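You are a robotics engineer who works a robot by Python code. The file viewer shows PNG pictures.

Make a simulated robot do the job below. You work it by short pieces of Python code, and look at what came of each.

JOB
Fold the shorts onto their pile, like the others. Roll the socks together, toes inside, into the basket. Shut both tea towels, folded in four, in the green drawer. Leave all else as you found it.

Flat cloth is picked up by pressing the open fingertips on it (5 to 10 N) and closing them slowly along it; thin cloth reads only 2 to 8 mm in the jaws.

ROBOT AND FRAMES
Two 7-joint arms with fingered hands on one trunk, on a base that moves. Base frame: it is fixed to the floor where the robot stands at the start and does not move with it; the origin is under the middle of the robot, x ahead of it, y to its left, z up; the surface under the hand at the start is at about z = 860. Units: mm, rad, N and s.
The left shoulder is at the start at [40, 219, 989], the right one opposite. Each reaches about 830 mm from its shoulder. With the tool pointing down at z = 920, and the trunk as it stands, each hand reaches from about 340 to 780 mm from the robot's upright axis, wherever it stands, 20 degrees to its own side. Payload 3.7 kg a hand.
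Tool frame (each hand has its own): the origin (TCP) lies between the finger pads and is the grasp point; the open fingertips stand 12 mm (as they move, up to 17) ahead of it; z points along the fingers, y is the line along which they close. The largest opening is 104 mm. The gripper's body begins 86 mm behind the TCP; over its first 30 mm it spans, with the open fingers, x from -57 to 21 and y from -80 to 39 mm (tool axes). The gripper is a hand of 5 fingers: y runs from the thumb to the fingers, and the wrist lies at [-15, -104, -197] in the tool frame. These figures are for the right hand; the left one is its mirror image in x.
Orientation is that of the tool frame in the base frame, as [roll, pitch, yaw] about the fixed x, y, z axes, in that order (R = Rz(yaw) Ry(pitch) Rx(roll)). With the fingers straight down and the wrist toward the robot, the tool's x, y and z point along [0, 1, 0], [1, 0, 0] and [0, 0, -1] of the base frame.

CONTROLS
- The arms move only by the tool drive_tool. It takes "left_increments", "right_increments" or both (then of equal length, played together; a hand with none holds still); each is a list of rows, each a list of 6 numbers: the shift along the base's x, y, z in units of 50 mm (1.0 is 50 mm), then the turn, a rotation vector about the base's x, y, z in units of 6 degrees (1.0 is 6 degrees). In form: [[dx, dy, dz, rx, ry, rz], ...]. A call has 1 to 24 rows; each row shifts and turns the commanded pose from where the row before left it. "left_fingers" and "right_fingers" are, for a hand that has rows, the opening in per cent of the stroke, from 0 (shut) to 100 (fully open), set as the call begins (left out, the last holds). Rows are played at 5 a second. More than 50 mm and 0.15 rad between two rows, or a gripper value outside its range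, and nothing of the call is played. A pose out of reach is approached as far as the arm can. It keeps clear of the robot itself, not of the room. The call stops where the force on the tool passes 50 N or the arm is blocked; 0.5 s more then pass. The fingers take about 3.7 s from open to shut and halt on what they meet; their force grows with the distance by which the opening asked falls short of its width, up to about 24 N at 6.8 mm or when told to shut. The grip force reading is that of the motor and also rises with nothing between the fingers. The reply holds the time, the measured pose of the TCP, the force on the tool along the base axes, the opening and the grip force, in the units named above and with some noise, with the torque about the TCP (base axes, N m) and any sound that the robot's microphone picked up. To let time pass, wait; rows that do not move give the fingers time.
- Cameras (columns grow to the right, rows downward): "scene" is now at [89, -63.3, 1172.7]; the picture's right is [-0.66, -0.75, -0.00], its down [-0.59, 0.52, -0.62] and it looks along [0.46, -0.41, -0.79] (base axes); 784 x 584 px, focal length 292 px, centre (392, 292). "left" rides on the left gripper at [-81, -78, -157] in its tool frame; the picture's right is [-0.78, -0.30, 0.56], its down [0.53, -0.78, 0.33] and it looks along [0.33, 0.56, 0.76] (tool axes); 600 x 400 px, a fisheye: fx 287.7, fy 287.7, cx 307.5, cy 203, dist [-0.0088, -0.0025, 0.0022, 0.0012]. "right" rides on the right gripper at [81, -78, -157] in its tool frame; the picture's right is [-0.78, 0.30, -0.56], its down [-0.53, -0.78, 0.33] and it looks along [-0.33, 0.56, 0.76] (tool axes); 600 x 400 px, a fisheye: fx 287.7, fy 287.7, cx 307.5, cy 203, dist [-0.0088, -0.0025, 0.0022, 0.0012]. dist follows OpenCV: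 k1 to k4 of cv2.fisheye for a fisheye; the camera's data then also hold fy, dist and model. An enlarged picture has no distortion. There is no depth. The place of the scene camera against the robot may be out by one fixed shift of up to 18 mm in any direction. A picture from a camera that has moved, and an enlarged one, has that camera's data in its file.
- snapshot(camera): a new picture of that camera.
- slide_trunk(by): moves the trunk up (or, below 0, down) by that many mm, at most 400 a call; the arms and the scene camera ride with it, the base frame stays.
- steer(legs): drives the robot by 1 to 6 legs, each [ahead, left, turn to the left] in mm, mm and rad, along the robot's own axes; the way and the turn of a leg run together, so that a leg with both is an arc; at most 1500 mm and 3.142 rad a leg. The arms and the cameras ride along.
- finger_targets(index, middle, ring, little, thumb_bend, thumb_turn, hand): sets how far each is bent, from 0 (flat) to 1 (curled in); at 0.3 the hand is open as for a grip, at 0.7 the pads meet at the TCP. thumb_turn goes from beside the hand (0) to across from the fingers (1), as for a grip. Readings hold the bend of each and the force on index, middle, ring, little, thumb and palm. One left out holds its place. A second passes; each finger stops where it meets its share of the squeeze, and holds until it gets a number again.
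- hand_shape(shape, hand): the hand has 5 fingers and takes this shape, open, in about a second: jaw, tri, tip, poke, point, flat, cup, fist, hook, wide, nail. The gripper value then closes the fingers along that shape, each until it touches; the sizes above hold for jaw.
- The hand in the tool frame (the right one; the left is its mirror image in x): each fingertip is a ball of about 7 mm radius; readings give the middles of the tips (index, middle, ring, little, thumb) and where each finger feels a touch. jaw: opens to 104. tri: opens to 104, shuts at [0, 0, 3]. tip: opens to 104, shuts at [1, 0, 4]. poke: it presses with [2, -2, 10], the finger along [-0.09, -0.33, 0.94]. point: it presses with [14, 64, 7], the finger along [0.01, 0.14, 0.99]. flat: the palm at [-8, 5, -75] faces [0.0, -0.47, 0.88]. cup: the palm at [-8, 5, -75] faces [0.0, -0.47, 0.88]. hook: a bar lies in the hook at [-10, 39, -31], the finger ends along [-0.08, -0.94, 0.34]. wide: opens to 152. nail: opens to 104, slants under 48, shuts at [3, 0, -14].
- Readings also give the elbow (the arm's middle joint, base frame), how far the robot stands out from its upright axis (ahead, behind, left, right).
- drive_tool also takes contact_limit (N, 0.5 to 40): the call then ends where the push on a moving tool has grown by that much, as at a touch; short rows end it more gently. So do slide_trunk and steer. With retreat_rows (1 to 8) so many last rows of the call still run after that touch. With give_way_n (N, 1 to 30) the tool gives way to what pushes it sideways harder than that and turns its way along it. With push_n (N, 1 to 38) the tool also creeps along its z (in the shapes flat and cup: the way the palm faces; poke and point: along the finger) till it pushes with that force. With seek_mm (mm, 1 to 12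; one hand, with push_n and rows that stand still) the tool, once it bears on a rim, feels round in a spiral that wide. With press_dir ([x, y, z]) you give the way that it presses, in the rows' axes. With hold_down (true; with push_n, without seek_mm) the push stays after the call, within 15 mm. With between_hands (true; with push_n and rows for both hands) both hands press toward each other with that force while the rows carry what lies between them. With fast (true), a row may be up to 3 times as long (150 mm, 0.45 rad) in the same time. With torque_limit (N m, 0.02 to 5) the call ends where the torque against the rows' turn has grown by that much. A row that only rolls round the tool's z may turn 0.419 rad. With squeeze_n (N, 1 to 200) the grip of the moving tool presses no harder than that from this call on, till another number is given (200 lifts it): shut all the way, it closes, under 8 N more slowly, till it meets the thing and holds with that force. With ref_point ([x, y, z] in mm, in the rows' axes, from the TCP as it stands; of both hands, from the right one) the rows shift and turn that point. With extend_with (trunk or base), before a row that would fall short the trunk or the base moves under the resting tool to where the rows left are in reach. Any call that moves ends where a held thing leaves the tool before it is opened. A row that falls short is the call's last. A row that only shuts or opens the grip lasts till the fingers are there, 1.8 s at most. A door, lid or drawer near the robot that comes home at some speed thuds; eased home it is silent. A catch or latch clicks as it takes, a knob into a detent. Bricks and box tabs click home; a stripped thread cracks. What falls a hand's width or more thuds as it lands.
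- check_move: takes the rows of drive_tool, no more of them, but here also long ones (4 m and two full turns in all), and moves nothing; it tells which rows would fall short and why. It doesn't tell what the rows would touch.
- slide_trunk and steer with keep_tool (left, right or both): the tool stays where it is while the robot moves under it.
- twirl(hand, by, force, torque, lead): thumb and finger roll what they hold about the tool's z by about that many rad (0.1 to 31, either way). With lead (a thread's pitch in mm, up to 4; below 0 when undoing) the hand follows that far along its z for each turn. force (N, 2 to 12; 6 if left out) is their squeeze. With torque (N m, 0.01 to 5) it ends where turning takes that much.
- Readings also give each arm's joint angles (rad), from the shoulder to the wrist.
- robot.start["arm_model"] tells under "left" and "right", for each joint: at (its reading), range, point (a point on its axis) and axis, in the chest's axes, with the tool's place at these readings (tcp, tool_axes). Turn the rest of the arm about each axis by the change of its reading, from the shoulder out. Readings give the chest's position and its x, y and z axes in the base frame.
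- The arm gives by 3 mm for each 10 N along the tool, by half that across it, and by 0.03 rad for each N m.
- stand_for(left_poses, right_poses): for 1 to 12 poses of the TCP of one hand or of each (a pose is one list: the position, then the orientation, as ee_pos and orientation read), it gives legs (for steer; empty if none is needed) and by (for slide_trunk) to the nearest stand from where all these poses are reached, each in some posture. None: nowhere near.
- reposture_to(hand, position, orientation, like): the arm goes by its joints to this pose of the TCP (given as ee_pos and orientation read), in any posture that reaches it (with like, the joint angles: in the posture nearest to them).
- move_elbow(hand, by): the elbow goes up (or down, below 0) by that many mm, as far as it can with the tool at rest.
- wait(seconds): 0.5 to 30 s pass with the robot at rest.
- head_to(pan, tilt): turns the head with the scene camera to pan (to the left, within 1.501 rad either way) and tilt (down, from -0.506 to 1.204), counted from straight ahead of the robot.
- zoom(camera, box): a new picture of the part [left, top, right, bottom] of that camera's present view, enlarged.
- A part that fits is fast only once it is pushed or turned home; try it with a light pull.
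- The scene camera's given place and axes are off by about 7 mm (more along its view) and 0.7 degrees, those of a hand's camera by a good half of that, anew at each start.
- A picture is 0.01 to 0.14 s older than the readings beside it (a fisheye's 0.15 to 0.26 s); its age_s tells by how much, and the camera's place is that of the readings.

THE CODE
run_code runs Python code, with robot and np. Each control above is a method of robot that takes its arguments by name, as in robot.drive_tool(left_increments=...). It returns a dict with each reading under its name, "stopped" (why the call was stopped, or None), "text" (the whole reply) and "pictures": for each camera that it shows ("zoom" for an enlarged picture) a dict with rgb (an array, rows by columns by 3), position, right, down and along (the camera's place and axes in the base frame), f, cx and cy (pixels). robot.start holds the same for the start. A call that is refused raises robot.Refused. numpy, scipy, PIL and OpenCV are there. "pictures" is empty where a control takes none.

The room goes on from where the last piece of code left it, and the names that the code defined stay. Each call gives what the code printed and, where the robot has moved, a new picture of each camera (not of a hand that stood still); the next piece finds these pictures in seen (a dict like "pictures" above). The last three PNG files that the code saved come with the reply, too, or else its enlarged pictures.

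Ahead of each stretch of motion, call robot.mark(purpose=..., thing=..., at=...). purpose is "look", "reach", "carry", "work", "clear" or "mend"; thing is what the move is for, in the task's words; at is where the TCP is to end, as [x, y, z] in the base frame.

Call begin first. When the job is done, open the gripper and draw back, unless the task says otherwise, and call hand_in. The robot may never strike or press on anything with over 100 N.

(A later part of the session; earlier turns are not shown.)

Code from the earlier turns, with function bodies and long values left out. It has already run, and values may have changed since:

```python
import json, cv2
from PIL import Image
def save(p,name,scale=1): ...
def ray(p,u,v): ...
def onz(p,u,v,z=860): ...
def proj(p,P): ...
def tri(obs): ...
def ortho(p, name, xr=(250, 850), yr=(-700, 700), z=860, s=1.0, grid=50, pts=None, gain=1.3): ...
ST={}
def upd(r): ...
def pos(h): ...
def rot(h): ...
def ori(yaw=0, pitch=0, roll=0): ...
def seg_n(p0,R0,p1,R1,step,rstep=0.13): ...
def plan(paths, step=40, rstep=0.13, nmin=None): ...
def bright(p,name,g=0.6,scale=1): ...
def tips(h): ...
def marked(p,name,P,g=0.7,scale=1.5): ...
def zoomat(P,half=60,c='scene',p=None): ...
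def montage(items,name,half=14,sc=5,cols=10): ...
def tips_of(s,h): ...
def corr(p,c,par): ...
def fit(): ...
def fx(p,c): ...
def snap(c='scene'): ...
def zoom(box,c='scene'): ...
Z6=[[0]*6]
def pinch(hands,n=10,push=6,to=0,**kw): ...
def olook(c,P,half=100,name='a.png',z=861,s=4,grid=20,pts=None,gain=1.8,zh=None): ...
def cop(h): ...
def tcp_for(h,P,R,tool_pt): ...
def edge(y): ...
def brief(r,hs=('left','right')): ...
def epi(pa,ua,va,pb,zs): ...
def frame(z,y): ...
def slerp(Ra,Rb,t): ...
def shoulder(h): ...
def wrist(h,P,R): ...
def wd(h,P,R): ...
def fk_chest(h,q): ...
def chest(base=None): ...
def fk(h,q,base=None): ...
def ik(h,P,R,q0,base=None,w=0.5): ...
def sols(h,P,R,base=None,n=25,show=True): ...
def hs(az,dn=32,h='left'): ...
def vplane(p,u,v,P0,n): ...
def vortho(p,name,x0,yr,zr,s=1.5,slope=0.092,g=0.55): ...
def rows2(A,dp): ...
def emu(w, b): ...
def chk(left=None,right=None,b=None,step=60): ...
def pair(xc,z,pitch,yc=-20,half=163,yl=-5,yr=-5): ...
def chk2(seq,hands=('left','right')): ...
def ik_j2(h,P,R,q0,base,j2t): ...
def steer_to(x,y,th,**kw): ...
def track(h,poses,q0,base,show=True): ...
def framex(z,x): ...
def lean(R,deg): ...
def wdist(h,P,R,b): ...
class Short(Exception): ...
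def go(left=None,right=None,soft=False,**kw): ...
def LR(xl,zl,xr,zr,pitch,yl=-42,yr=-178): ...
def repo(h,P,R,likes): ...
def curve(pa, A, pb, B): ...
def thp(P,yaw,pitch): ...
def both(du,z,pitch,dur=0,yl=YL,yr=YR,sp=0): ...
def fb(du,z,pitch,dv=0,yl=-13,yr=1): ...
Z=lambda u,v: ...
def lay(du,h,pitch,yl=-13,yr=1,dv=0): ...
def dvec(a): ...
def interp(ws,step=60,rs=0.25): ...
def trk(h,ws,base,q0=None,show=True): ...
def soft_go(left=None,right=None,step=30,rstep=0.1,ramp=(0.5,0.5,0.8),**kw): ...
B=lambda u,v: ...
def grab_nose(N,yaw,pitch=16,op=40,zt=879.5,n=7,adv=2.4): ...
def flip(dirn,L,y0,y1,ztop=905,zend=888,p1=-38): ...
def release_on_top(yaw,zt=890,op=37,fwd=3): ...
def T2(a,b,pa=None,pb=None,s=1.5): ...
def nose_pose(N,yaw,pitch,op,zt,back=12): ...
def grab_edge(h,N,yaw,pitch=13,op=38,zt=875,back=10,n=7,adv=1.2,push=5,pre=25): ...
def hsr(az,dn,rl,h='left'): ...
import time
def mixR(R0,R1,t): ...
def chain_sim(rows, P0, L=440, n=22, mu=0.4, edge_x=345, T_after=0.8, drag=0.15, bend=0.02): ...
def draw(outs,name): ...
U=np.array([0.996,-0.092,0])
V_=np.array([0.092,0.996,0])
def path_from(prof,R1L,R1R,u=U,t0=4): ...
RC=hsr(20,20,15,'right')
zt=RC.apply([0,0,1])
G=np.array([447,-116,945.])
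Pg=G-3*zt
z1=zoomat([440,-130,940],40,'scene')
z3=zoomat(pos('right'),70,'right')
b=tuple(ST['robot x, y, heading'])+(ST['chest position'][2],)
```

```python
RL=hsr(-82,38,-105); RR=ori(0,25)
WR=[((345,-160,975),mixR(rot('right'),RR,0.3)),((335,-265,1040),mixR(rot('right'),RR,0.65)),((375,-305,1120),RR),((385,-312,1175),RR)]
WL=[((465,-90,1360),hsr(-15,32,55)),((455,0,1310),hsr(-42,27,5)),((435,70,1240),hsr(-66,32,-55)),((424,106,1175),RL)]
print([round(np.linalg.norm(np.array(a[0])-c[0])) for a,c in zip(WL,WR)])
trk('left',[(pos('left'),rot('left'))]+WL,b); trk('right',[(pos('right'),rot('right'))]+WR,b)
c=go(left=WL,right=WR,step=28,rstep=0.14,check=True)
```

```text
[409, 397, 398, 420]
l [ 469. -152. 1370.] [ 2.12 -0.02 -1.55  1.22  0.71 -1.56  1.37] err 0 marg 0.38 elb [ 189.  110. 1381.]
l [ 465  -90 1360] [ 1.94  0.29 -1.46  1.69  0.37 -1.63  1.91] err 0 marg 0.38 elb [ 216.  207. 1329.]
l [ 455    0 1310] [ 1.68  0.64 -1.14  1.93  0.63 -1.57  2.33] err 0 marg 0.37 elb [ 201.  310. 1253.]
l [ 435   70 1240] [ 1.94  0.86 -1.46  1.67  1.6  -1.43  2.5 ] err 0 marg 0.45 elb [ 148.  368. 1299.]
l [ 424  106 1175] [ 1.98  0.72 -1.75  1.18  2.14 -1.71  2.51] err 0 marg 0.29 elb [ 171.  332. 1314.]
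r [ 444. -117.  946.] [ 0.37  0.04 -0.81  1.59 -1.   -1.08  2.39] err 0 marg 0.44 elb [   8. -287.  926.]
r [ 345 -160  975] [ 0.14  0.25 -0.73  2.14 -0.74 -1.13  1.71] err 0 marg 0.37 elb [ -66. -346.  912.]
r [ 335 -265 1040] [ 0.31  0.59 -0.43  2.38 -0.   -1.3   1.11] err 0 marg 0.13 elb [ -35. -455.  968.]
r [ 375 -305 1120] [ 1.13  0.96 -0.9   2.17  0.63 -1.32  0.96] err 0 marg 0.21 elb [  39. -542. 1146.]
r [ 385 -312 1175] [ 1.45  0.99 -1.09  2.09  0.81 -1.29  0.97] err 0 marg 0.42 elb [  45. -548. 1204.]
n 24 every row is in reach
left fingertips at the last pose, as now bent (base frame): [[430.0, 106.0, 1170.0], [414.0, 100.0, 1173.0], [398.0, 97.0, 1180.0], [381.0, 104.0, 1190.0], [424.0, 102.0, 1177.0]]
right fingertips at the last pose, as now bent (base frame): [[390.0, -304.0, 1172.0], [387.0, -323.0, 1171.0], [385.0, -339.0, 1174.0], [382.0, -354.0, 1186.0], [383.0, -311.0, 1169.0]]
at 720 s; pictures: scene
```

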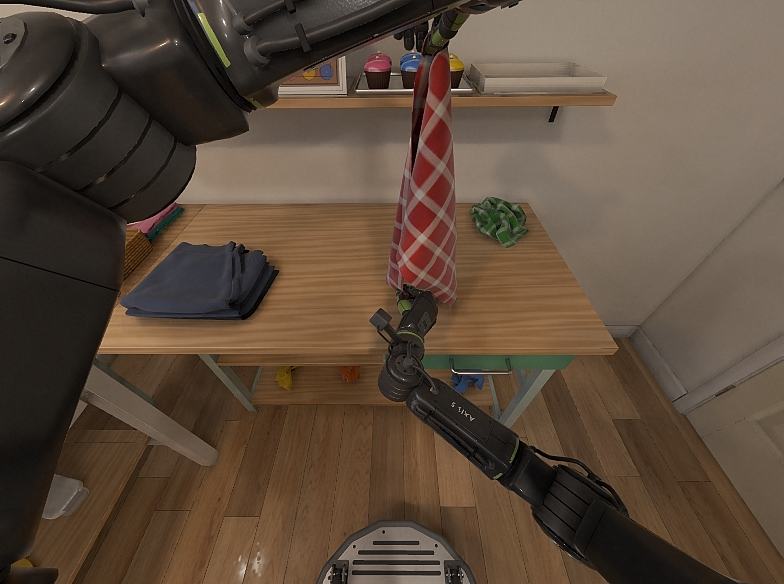

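```python
robot.mark(purpose='work',thing='red tea towel',at=[424,106,1175])
go(left=WL,right=WR,step=26,rstep=0.13)
ps=snap('scene'); bright(ps,'a.png',0.6,1.5)
pl=snap('left'); bright(pl,'b.png',0.55,1.5); pr=snap('right'); bright(pr,'c.png',0.55,1.5)
```

```text
t 727.1 stopped: None
  left [424.4, 105.8, 1174.2] y [-0.33  0.56 -0.76] z [ 0.11 -0.78 -0.62] F [-0.7, 0.1, 1.2] w 0.0 gf 24.1 ff [0.0, 0.0, 0.1, 0.0, 0.0, 0.0] elb [186.9, 329.0, 1259.0]
  right [384.5, -311.1, 1173.4] y [0.91 0.   0.42] z [ 0.42 -0.   -0.91] F [-0.4, 0.6, 0.1] w 0.0 gf 24.0 ff [0.0, 0.0, 0.0, 0.0, 0.0, 0.0] elb [61.0, -531.9, 1156.2]
  >> stops so far: 4, the hardest at 55 N
at 728 s; pictures: scene, right, left, a.png, b.png, c.png
```

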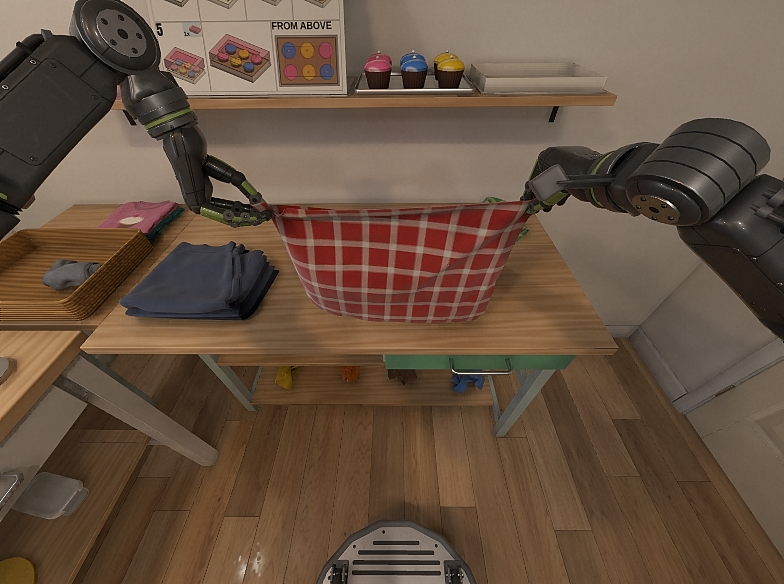

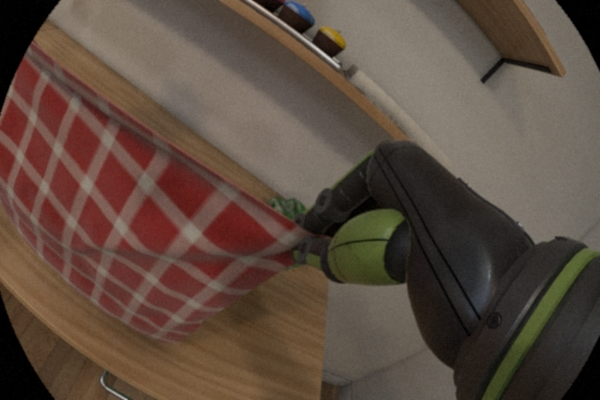

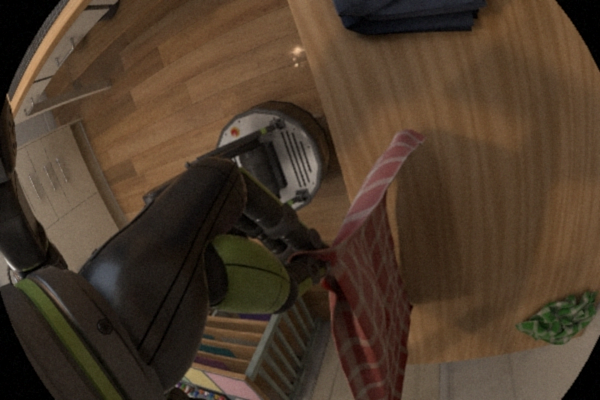

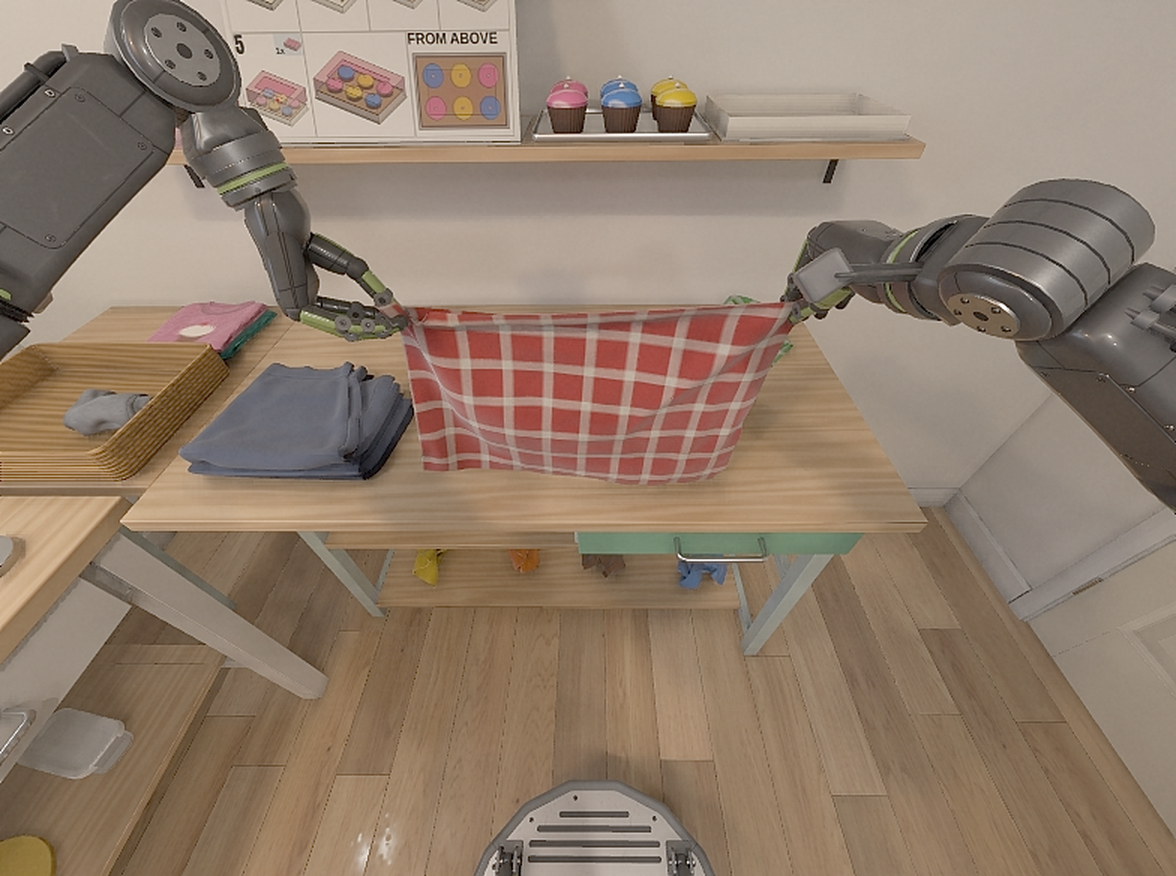

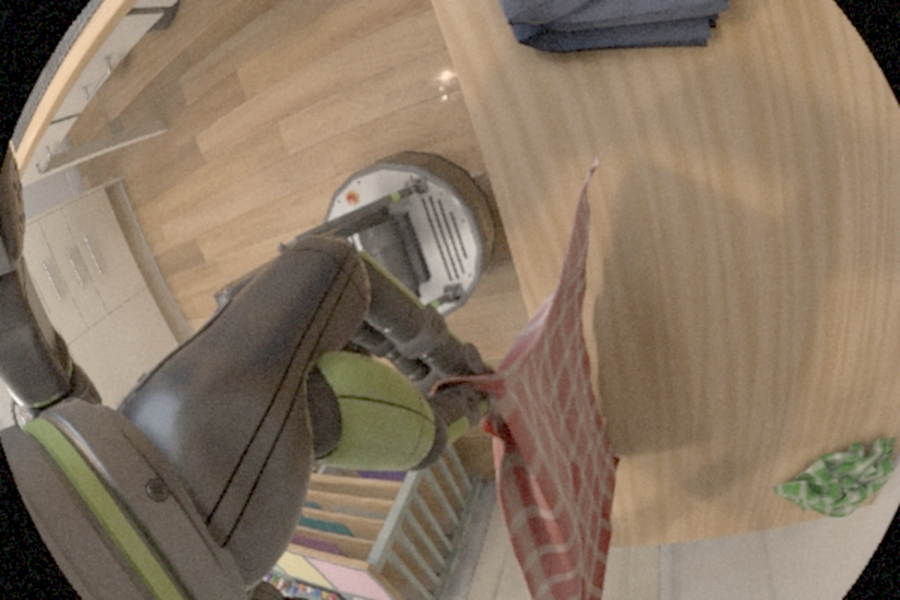

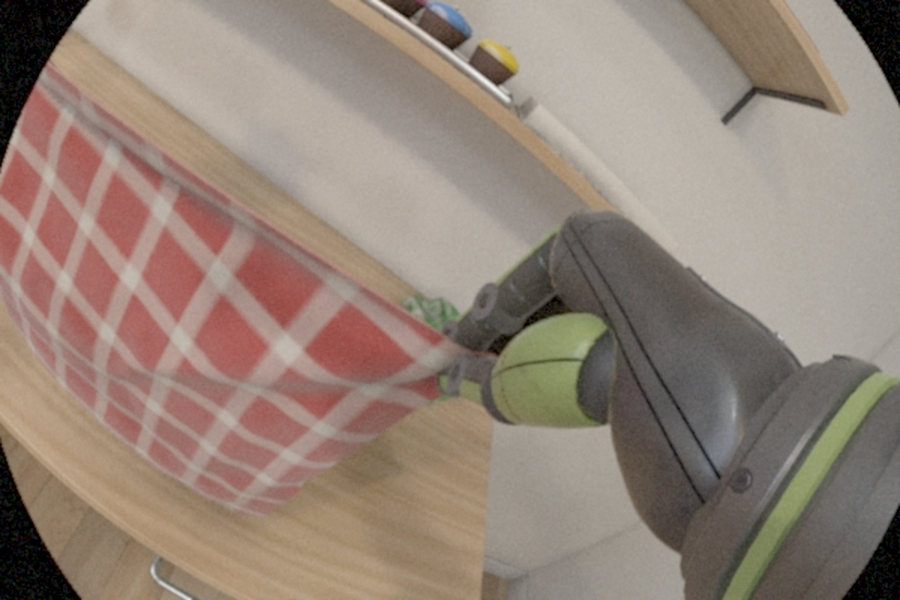

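```python
def film(c,box,n=8,dt=0.15,g=0.55,cols=4,name='a.png',sc=1):
    ims=[]
    for i in range(n):
        p_=snap(c); im=p_['rgb'][box[1]:box[3],box[0]:box[2]]
        ims.append(cv2.resize((255*(im/255.)**g).astype(np.uint8),None,fx=sc,fy=sc,interpolation=cv2.INTER_CUBIC)); time.sleep(dt)
    Image.fromarray(np.vstack([np.hstack(ims[i:i+cols]) for i in range(0,n,cols)])).save(name)
film('scene',(250,180,550,340),n=9,dt=0.15,cols=3,sc=1.3)
film('left',(290,70,470,400),n=6,dt=0.1,cols=6,name='b.png',sc=1.2)
```

```text
at 730 s; pictures: a.png, b.png
```

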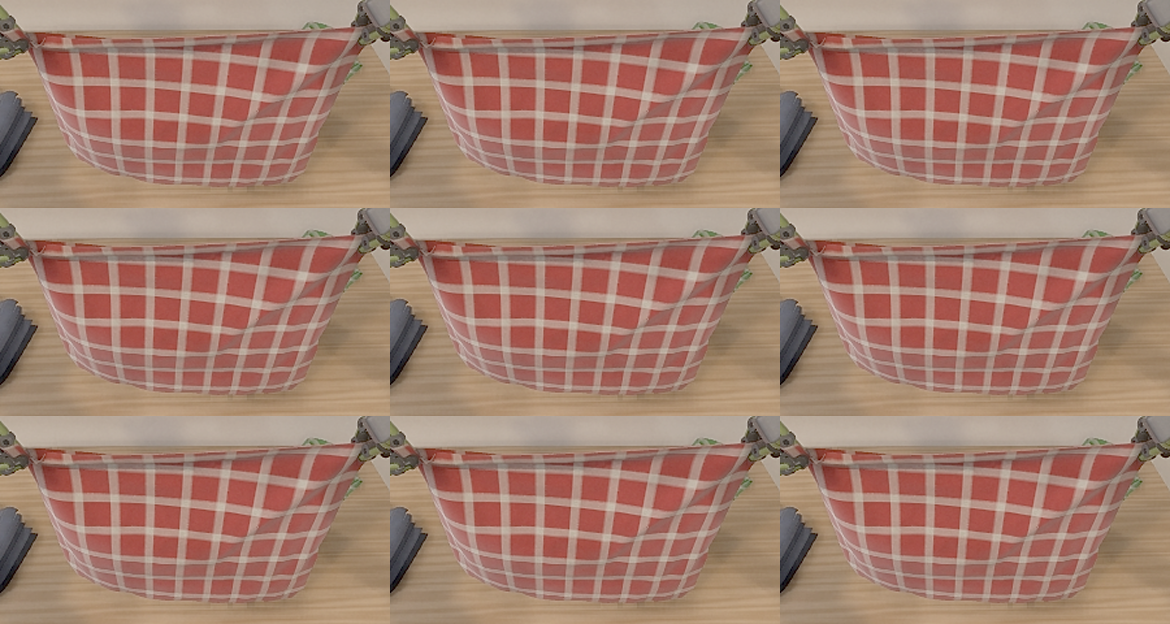

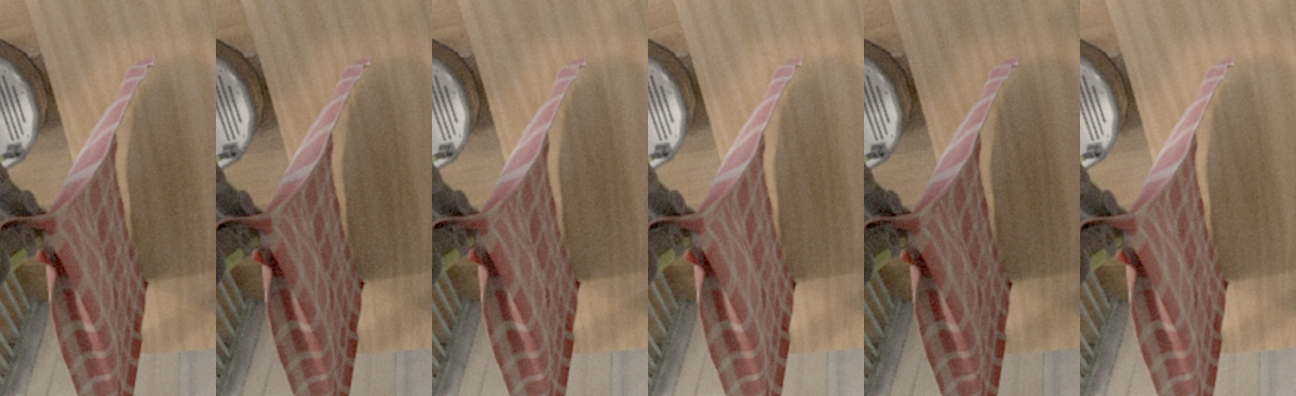

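```python
f0=(np.array(ST['left_ft_force']),np.array(ST['right_ft_force']))
r=upd(robot.drive_tool(left_increments=[list(V_*2.0/50)+[0,0,0]]*3+Z6*3,right_increments=[list(-V_*2.0/50)+[0,0,0]]*3+Z6*3))
print(np.linalg.norm(pos('left')-pos('right')),np.array(ST['left_mean force'])-f0[0],np.array(ST['right_mean force'])-f0[1])
film('scene',(250,180,550,340),n=6,dt=0.1,cols=3,sc=1.3)
film('left',(290,70,470,400),n=6,dt=0.1,cols=6,name='b.png',sc=1.2)
```

```text
430.62770463591863 [-0.05 -2.19 -0.09] [0.63 2.18 0.07]
at 733 s; pictures: scene, right, left, a.png, b.png
```

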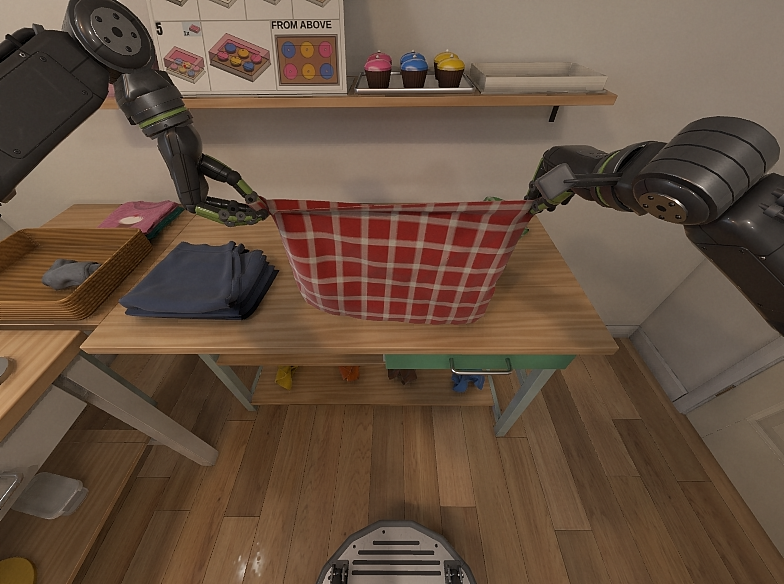

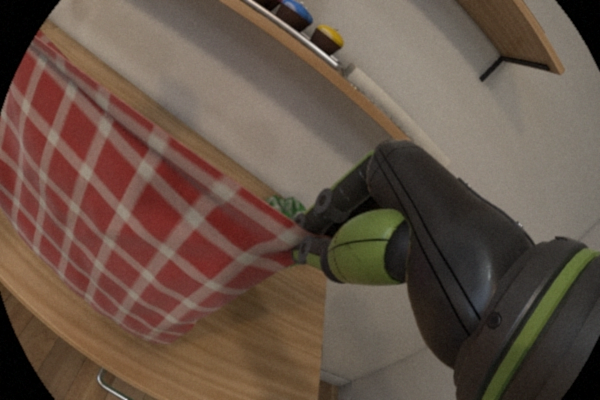

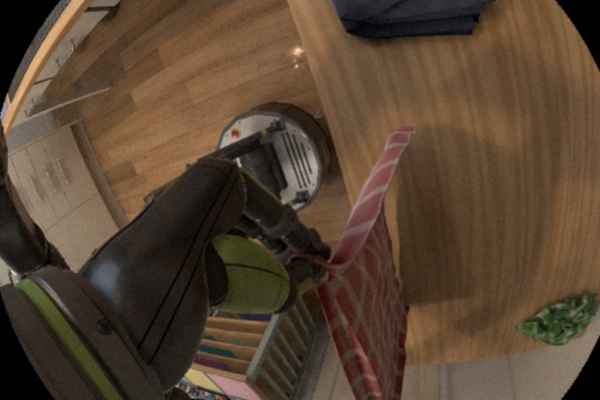

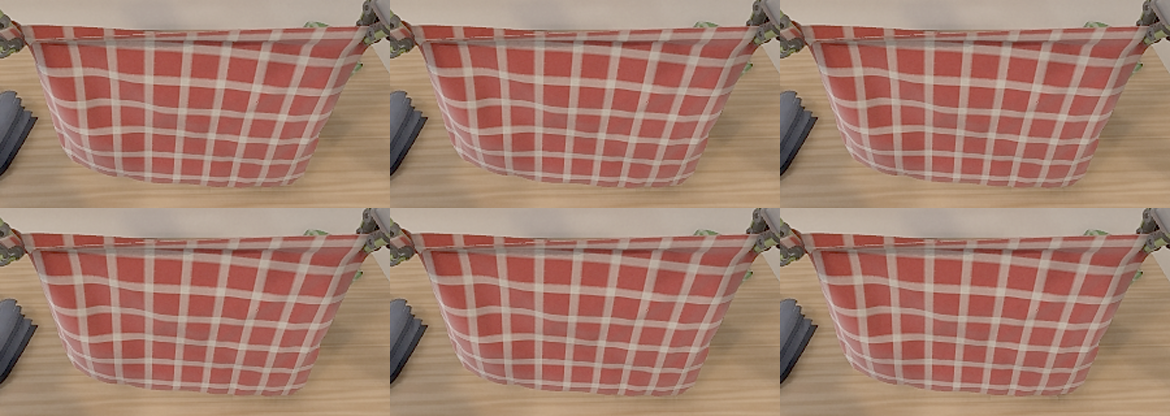

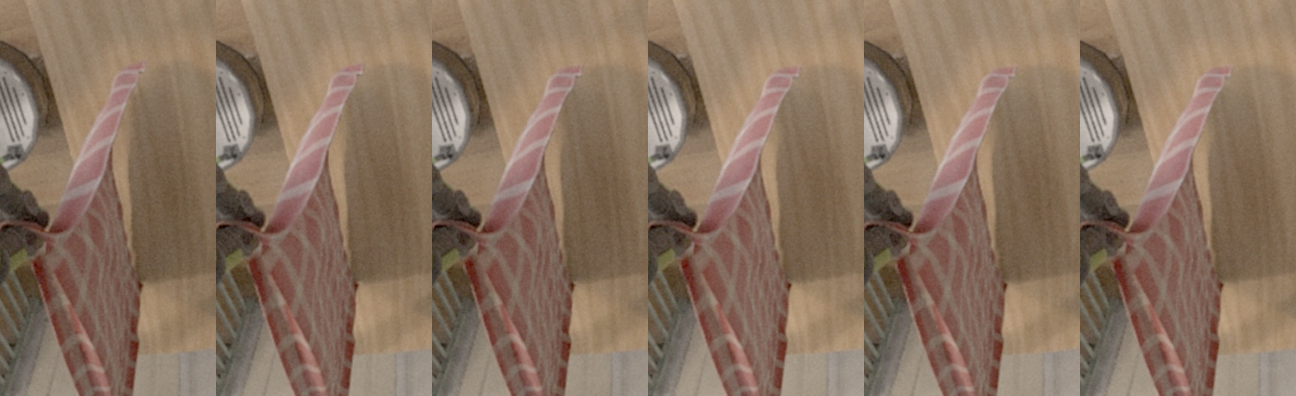

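```python
def EP(s,t,z):  # s: along table normal from front edge, t: along the edge (0 at y=0)
    return np.array([360,0,0])+U*s+V_*t+[0,0,z]
def ST_(P):
    d=np.array(P,float)-[360,0,0]; return np.array([d@U,d@V_,P[2]]).round(1)
print(ST_(pos('left')),ST_(pos('right')))
tL,tR=110,-318
RR0=ori(-3,3)
WL=[(EP(-40,tL,1172),RL),(EP(-92,tL,1130),RL),(EP(-98,tL,1010),RL),(EP(-75,tL,945),RL),(EP(-20,tL,932),RL),(EP(80,tL,932),RL)]
WR=[(EP(-40,tR,1172),ori(-3,18)),(EP(-88,tR,1126),ori(-3,10)),(EP(-90,tR,1000),RR0),(EP(-65,tR,932),RR0),(EP(-5,tR,916),RR0),(EP(98,tR,916),ori(-3,-5))]
b=tuple(ST['robot x, y, heading'])+(ST['chest position'][2],)
trk('left',[(pos('left'),rot('left'))]+WL,b); trk('right',[(pos('right'),rot('right'))]+WR,b)
c=go(left=WL,right=WR,step=28,rstep=0.14,check=True)
```

```text
[  54.6  117.3 1174.1] [  53.5 -313.4 1173.9]
l [ 425.  112. 1174.] [ 1.96  0.73 -1.7   1.18  2.1  -1.74  2.5 ] err 0 marg 0.27 elb [ 172.  335. 1307.]
l [ 330.  113. 1172.] [ 2.11  0.97 -1.78  1.66  2.18 -1.64  2.73] err 0 marg 0.27 elb [ 115.  394. 1311.]
l [ 278.  118. 1130.] [ 2.05  1.13 -1.76  1.94  2.12 -1.57  2.83] err 0 marg 0.17 elb [  86.  425. 1282.]
l [ 273.  119. 1010.] [ 1.63  1.19 -1.65  2.04  1.86 -1.38  2.81] err 0 marg 0.18 elb [  83.  435. 1221.]
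l [295. 116. 945.] [ 1.38  1.13 -1.55  1.93  1.72 -1.31  2.74] err 0 marg 0.22 elb [  99.  423. 1185.]
l [350. 111. 932.] [ 1.36  0.99 -1.53  1.68  1.74 -1.33  2.64] err 0 marg 0.37 elb [ 132.  396. 1175.]
l [450. 102. 932.] [ 1.39  0.7  -1.5   1.15  1.78 -1.42  2.4 ] err 0 marg 0.47 elb [ 190.  326. 1169.]
r [ 384. -317. 1174.] [ 1.41  1.   -1.04  2.09  0.81 -1.3   0.94] err 0 marg 0.42 elb [  43. -549. 1197.]
r [ 291. -313. 1172.] [ 1.78  1.16 -1.34  2.34  1.05 -1.42  1.16] err 0 marg 0.17 elb [  -3. -570. 1252.]
r [ 243. -309. 1126.] [ 1.81  1.21 -1.43  2.46  1.14 -1.44  1.23] err 0 marg 0.05 elb [ -20. -576. 1250.]
r [ 241. -308. 1000.] [ 1.34  1.2  -1.43  2.44  0.8  -1.34  1.27] err 0 marg 0.04 elb [ -15. -575. 1189.]
r [ 266. -311.  932.] [ 1.03  1.13 -1.33  2.3   0.59 -1.25  1.23] err 0 marg 0.14 elb [  -9. -565. 1142.]
r [ 326. -316.  916.] [ 1.    1.   -1.26  2.06  0.61 -1.18  1.1 ] err 0 marg 0.33 elb [  18. -546. 1120.]
r [ 428. -326.  916.] [ 1.17  0.73 -1.27  1.51  0.9  -1.15  0.77] err 0 marg 0.71 elb [  94. -495. 1126.]
n 22 every row is in reach
left fingertips at the last pose, as now bent (base frame): [[455.0, 104.0, 924.0], [440.0, 97.0, 932.0], [424.0, 94.0, 938.0], [407.0, 101.0, 948.0], [451.0, 101.0, 933.0]]
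right fingertips at the last pose, as now bent (base frame): [[433.0, -318.0, 911.0], [430.0, -338.0, 910.0], [426.0, -354.0, 917.0], [429.0, -369.0, 928.0], [428.0, -327.0, 915.0]]
at 733 s; pictures: scene
```

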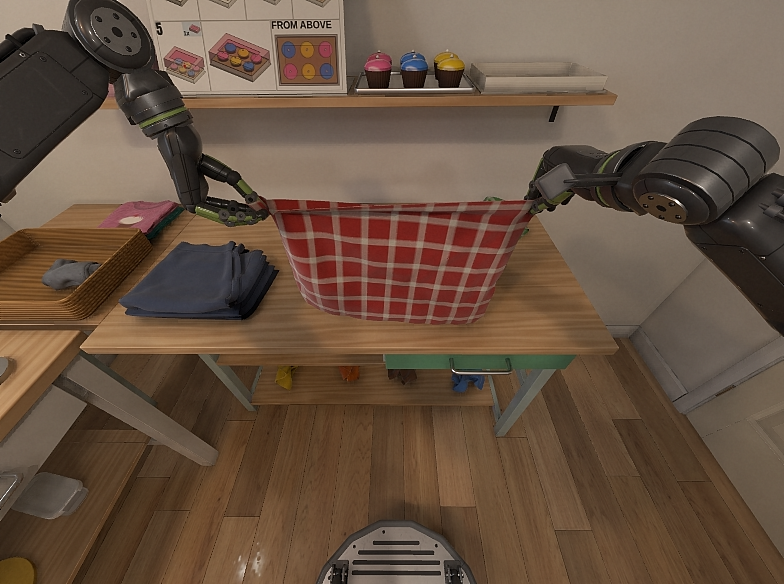

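```python
robot.mark(purpose='work',thing='red tea towel',at=list(EP(80,tL,932)))
WL=[(EP(30,113,1178),RL),(EP(-60,tL,1178),RL),(EP(-92,tL,1160),RL),(EP(-98,tL,1010),RL),(EP(-75,tL,945),RL),(EP(-20,tL,932),RL),(EP(80,tL,932),RL)]
WR=[(EP(30,-315,1178),ori(-1,23)),(EP(-58,tR,1178),ori(-3,15)),(EP(-86,tR,1156),ori(-3,8)),(EP(-88,tR,1000),RR0),(EP(-65,tR,932),RR0),(EP(-5,tR,916),RR0),(EP(98,tR,916),ori(-3,-5))]
go(left=WL,right=WR,step=[13,23,19,32,24,21,21],rstep=0.14)
ps=snap('scene'); z1=zoomat([380,-110,860],170,'scene'); bright(z1,'a.png',0.65,1.4)
pl=snap('left'); bright(pl,'b.png',0.55,1.5); pr=snap('right'); bright(pr,'c.png',0.55,1.5)
```

```text
t 739.1 stopped: None
  left [449.8, 103.2, 932.4] y [-0.34  0.55 -0.76] z [ 0.12 -0.78 -0.62] F [-0.8, -1.4, 0.9] w 0.0 gf 24.2 ff [0.0, 0.0, 0.1, 0.0, 0.0, 0.0] elb [187.9, 329.0, 1182.0]
  right [428.2, -326.1, 915.9] y [ 0.99 -0.05 -0.09] z [-0.08  0.01 -1.  ] F [-0.1, 2.1, 0.5] w 0.0 gf 23.1 ff [0.1, 0.0, 0.1, 0.0, 0.0, 0.0] elb [86.1, -486.2, 1090.2]
  >> stops so far: 4, the hardest at 55 N
at 739 s; pictures: scene, right, left, a.png, b.png, c.png
```

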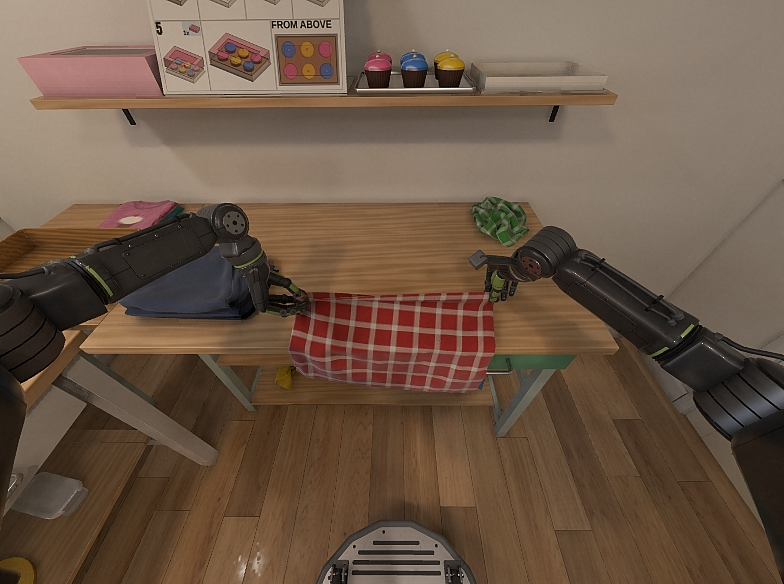

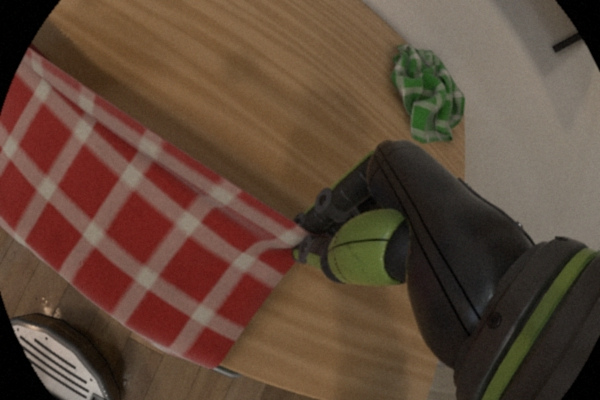

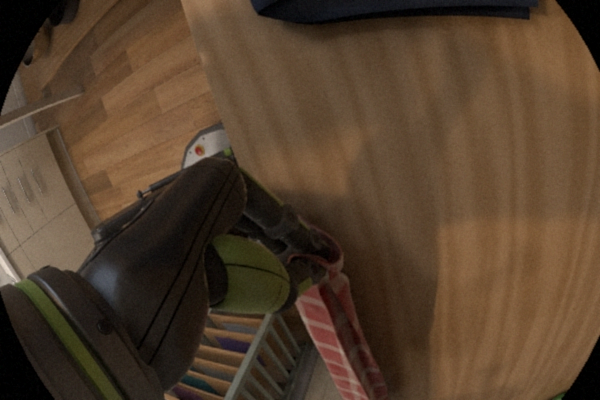

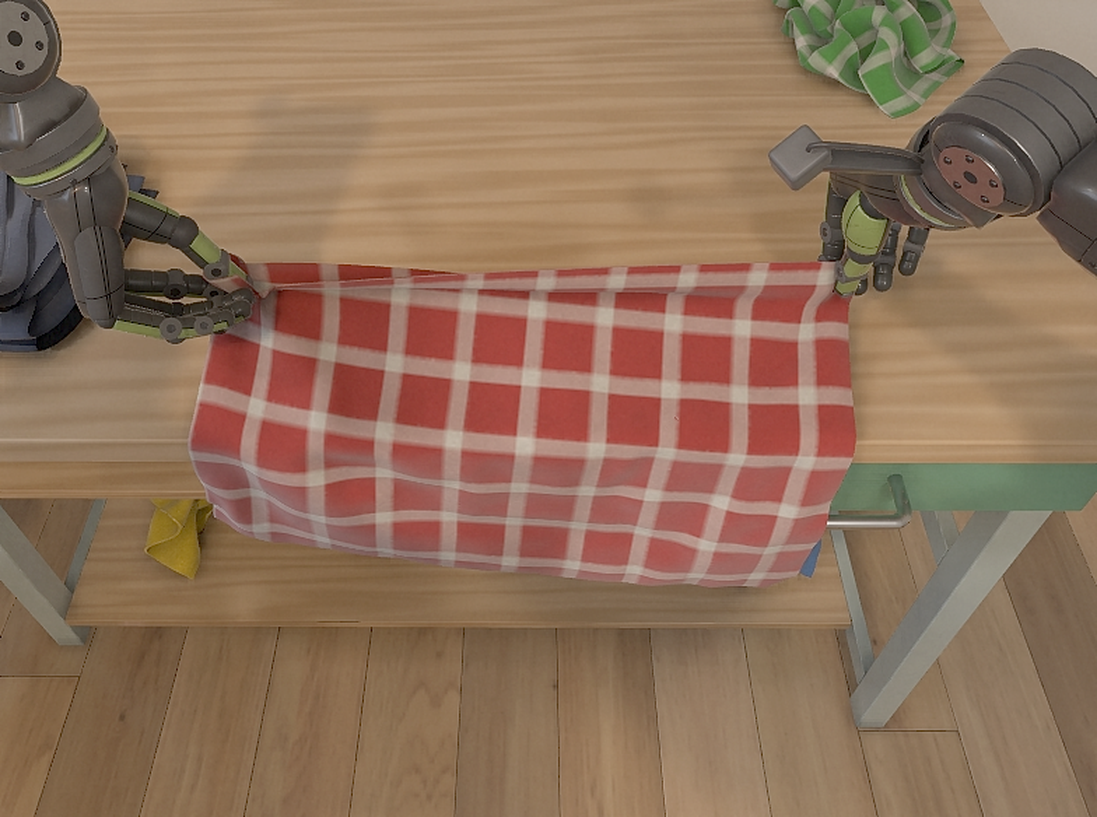

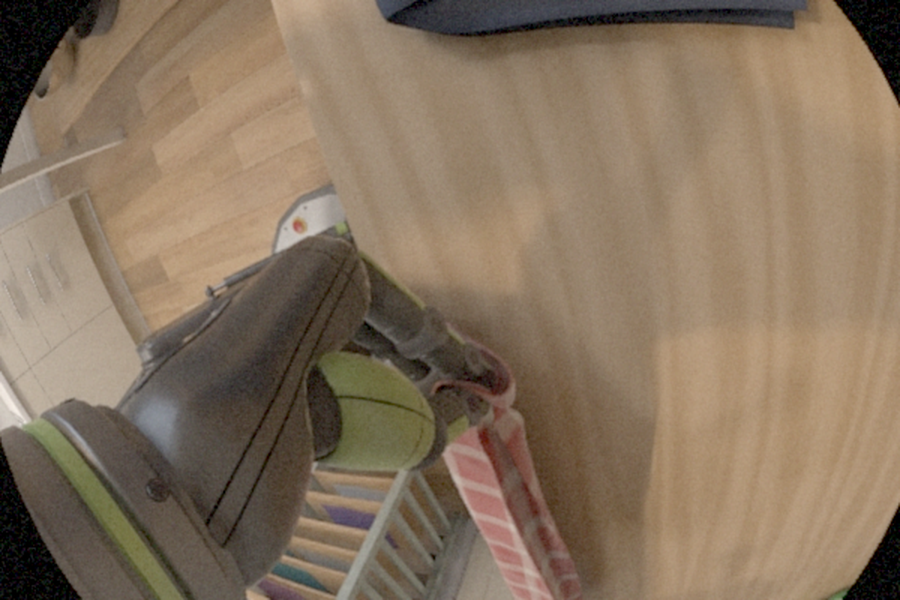

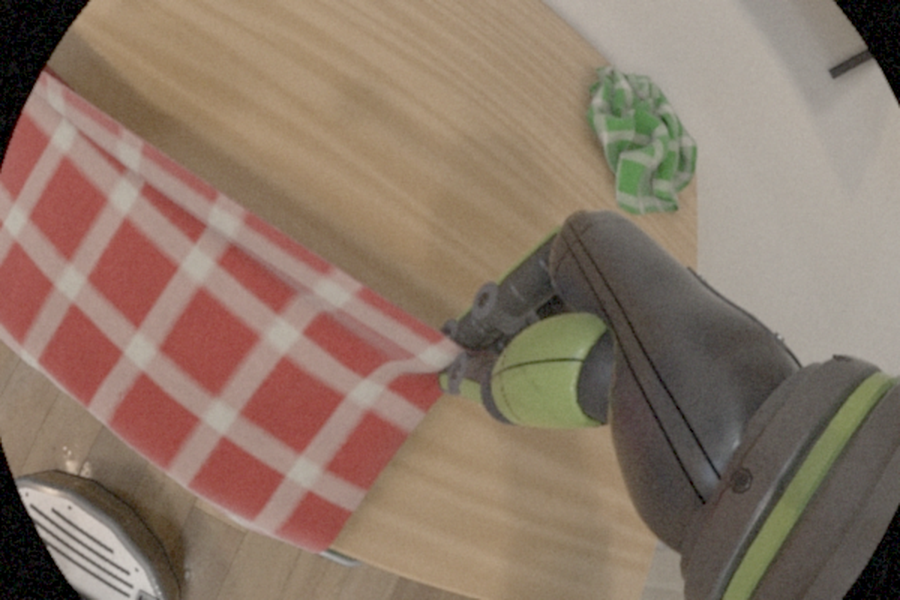

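```python
go(left=(EP(88,tL,932),RL),right=(EP(124,tR+1,916),ori(-3,-5)),step=13,quiet=True)
bx,by,bh=ST['robot x, y, heading']
steer_to(bx+170*U[0],by+170*U[1],bh)
print(ST_(pos('left')),ST_(pos('right')))
ps=snap('scene'); z1=zoomat([470,-110,860],200,'scene')
ortho([ps,z1],'a.png',xr=(280,720),yr=(-400,200),z=860,s=1.8,grid=50,gain=1.6)
```

```text
base [27.9, -69.7, -0.093] None
[257.1 108.3 932.7] [ 291.8 -318.   916.3]
at 744 s; pictures: scene, right, left, a.png
```

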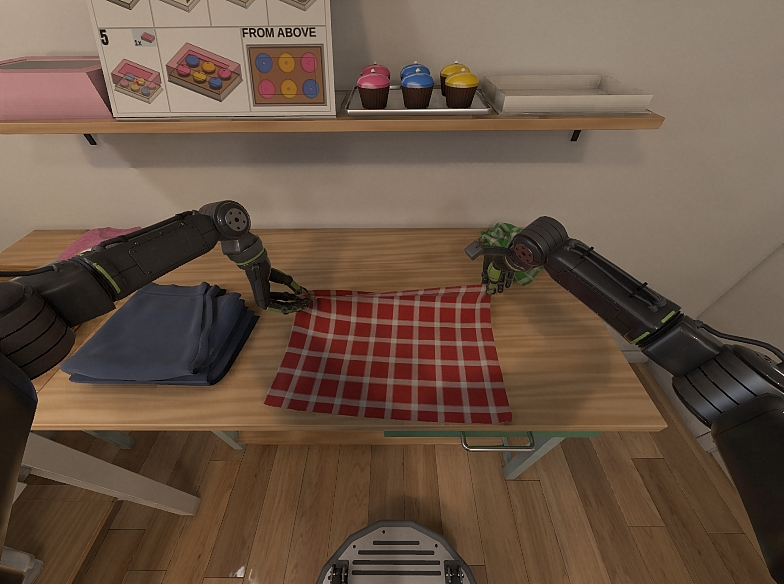

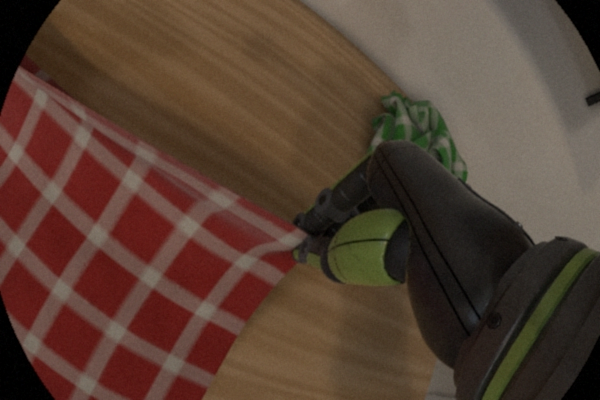

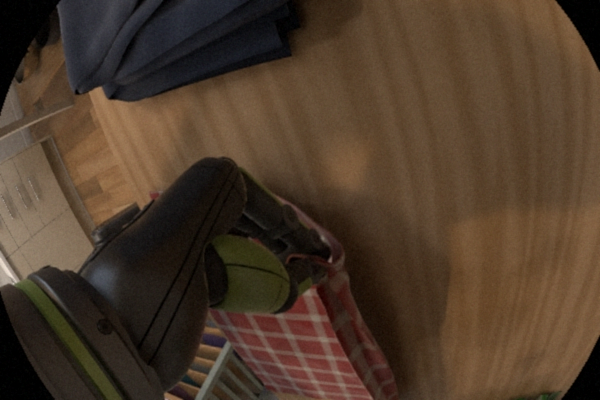

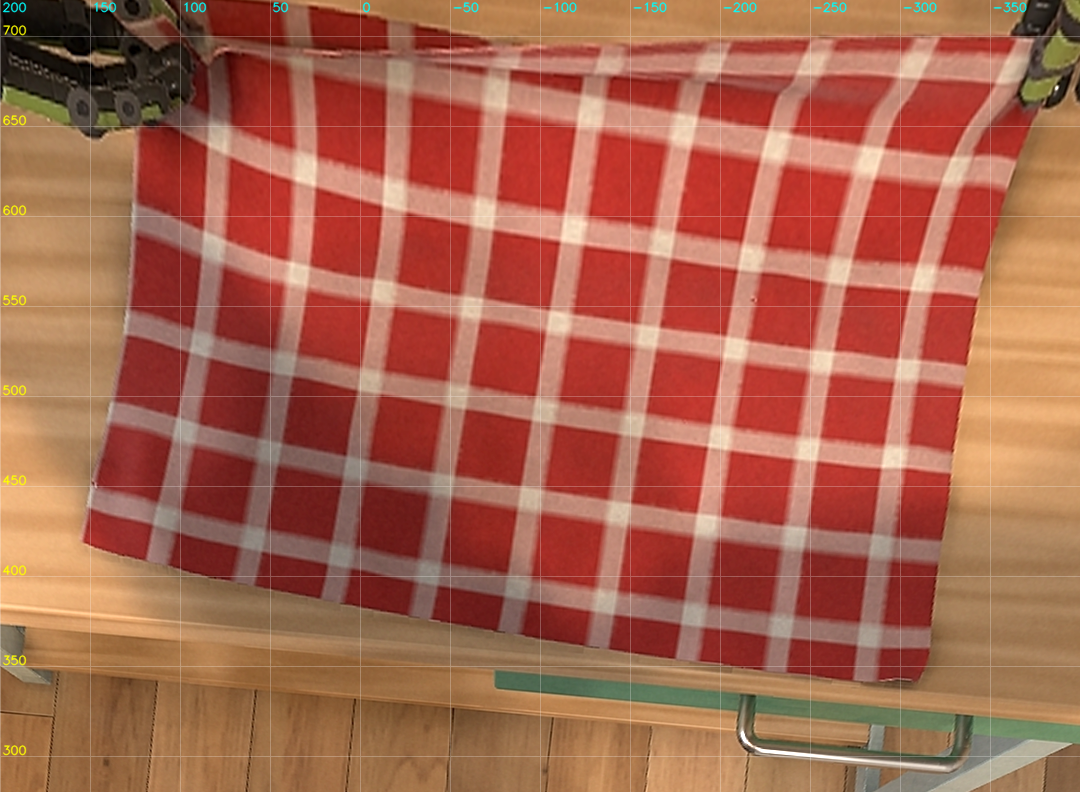

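```python
Bc=np.array([417,154,0.]); Dc=np.array([342,-312,0.]); v1=(Bc-Dc)/np.linalg.norm(Bc-Dc); u1=np.array([v1[1],-v1[0],0])
def LP(s,z): return Bc+u1*s-v1*22+[0,0,z]
def RP(s,z): return Dc+u1*s+v1*22+[0,0,z]
print((pos('left')-Bc)@u1,(pos('right')-Dc)@u1,(pos('left')-Bc)@v1,(pos('right')-Dc)@v1)
RLf=hsr(-90,42,-92); RRf=ori(-9,42)
arc=[(185,235,955,945),(150,180,972,972),(115,128,968,974),(72,78,942,946),(42,43,915,914),(27,27,900,897)]
WL=[(LP(a[0],a[2]),mixR(RL,RLf,(i+1)/6)) for i,a in enumerate(arc)]
WR=[(RP(a[1],a[3]),mixR(rot('right'),RRf,(i+1)/6)) for i,a in enumerate(arc)]
print([round(np.linalg.norm(np.array(a[0])-c[0])) for a,c in zip(WL,WR)])
b=tuple(ST['robot x, y, heading'])+(ST['chest position'][2],)
trk('left',[(pos('left'),rot('left'))]+WL[1::2],b); trk('right',[(pos('right'),rot('right'))]+WR[1::2],b)
robot.mark(purpose='work',thing='red tea towel',at=list(LP(21,888)))
go(left=WL,right=WR,step=[24,24,24,22,16,10],rstep=0.12)
ps=snap('scene'); z1=zoomat([450,-90,860],190,'scene')
ortho([ps,z1],'a.png',xr=(280,620),yr=(-400,220),z=862,s=1.8,grid=50,gain=1.6)
z2=zoomat(Bc+[10,-10,870],45,'scene'); bright(z2,'b.png',0.6,1)
z3=zoomat(Dc+[10,10,870],70,'right'); bright(z3,'c.png',0.5,1.3)
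```

```text
217.33705655110924 280.7408732796232 -35.71909642894021 13.379539237002763
[431, 429, 428, 428, 428, 428]
l [626.  84. 933.] [ 1.4   0.66 -1.51  1.07  1.8  -1.43  2.36] err 0 marg 0.58 elb [ 363.  300. 1170.]
l [562. 108. 972.] [ 1.49  0.91 -1.56  1.5   1.78 -1.42  2.46] err 0 marg 0.55 elb [ 319.  364. 1197.]
l [485. 121. 942.] [ 1.35  1.11 -1.51  1.85  1.63 -1.35  2.51] err 0 marg 0.49 elb [ 269.  406. 1181.]
l [440. 128. 900.] [ 1.1   1.19 -1.37  2.01  1.45 -1.29  2.48] err 0 marg 0.5 elb [ 237.  422. 1156.]
r [ 621. -343.  916.] [ 1.13  0.64 -1.15  1.36  0.88 -1.18  0.64] err 0 marg 0.83 elb [ 273. -487. 1111.]
r [ 523. -319.  972.] [ 1.09  0.95 -1.23  2.08  0.56 -1.27  1.15] err 0 marg 0.44 elb [ 205. -552. 1130.]
r [ 423. -303.  946.] [ 0.47  1.02 -1.04  2.47 -0.18 -1.38  1.34] err 0 marg 0.04 elb [ 114. -558. 1060.]
r [ 372. -295.  897.] [-0.2   0.86 -0.84  2.37 -1.02 -1.15  1.51] err 0 marg 0.06 elb [  -5. -516. 1000.]
t 747.9 stopped: None
  left [439.6, 128.5, 899.6] y [-0.04  0.67 -0.74] z [ 0.   -0.74 -0.67] F [-0.7, 0.2, 1.3] w 0.0 gf 24.2 ff [0.0, 0.0, 0.1, 0.0, 0.0, 0.0] elb [244.1, 420.9, 1184.9]
  right [371.4, -294.5, 896.8] y [ 0.73 -0.12  0.67] z [ 0.66 -0.11 -0.74] F [0.3, 0.9, 0.2] w 0.0 gf 24.5 ff [0.0, 0.0, 0.0, 0.0, 0.0, 0.0] elb [68.9, -548.9, 1030.0]
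  >> stops so far: 4, the hardest at 55 N
at 748 s; pictures: scene, right, left, a.png, b.png, c.png
```

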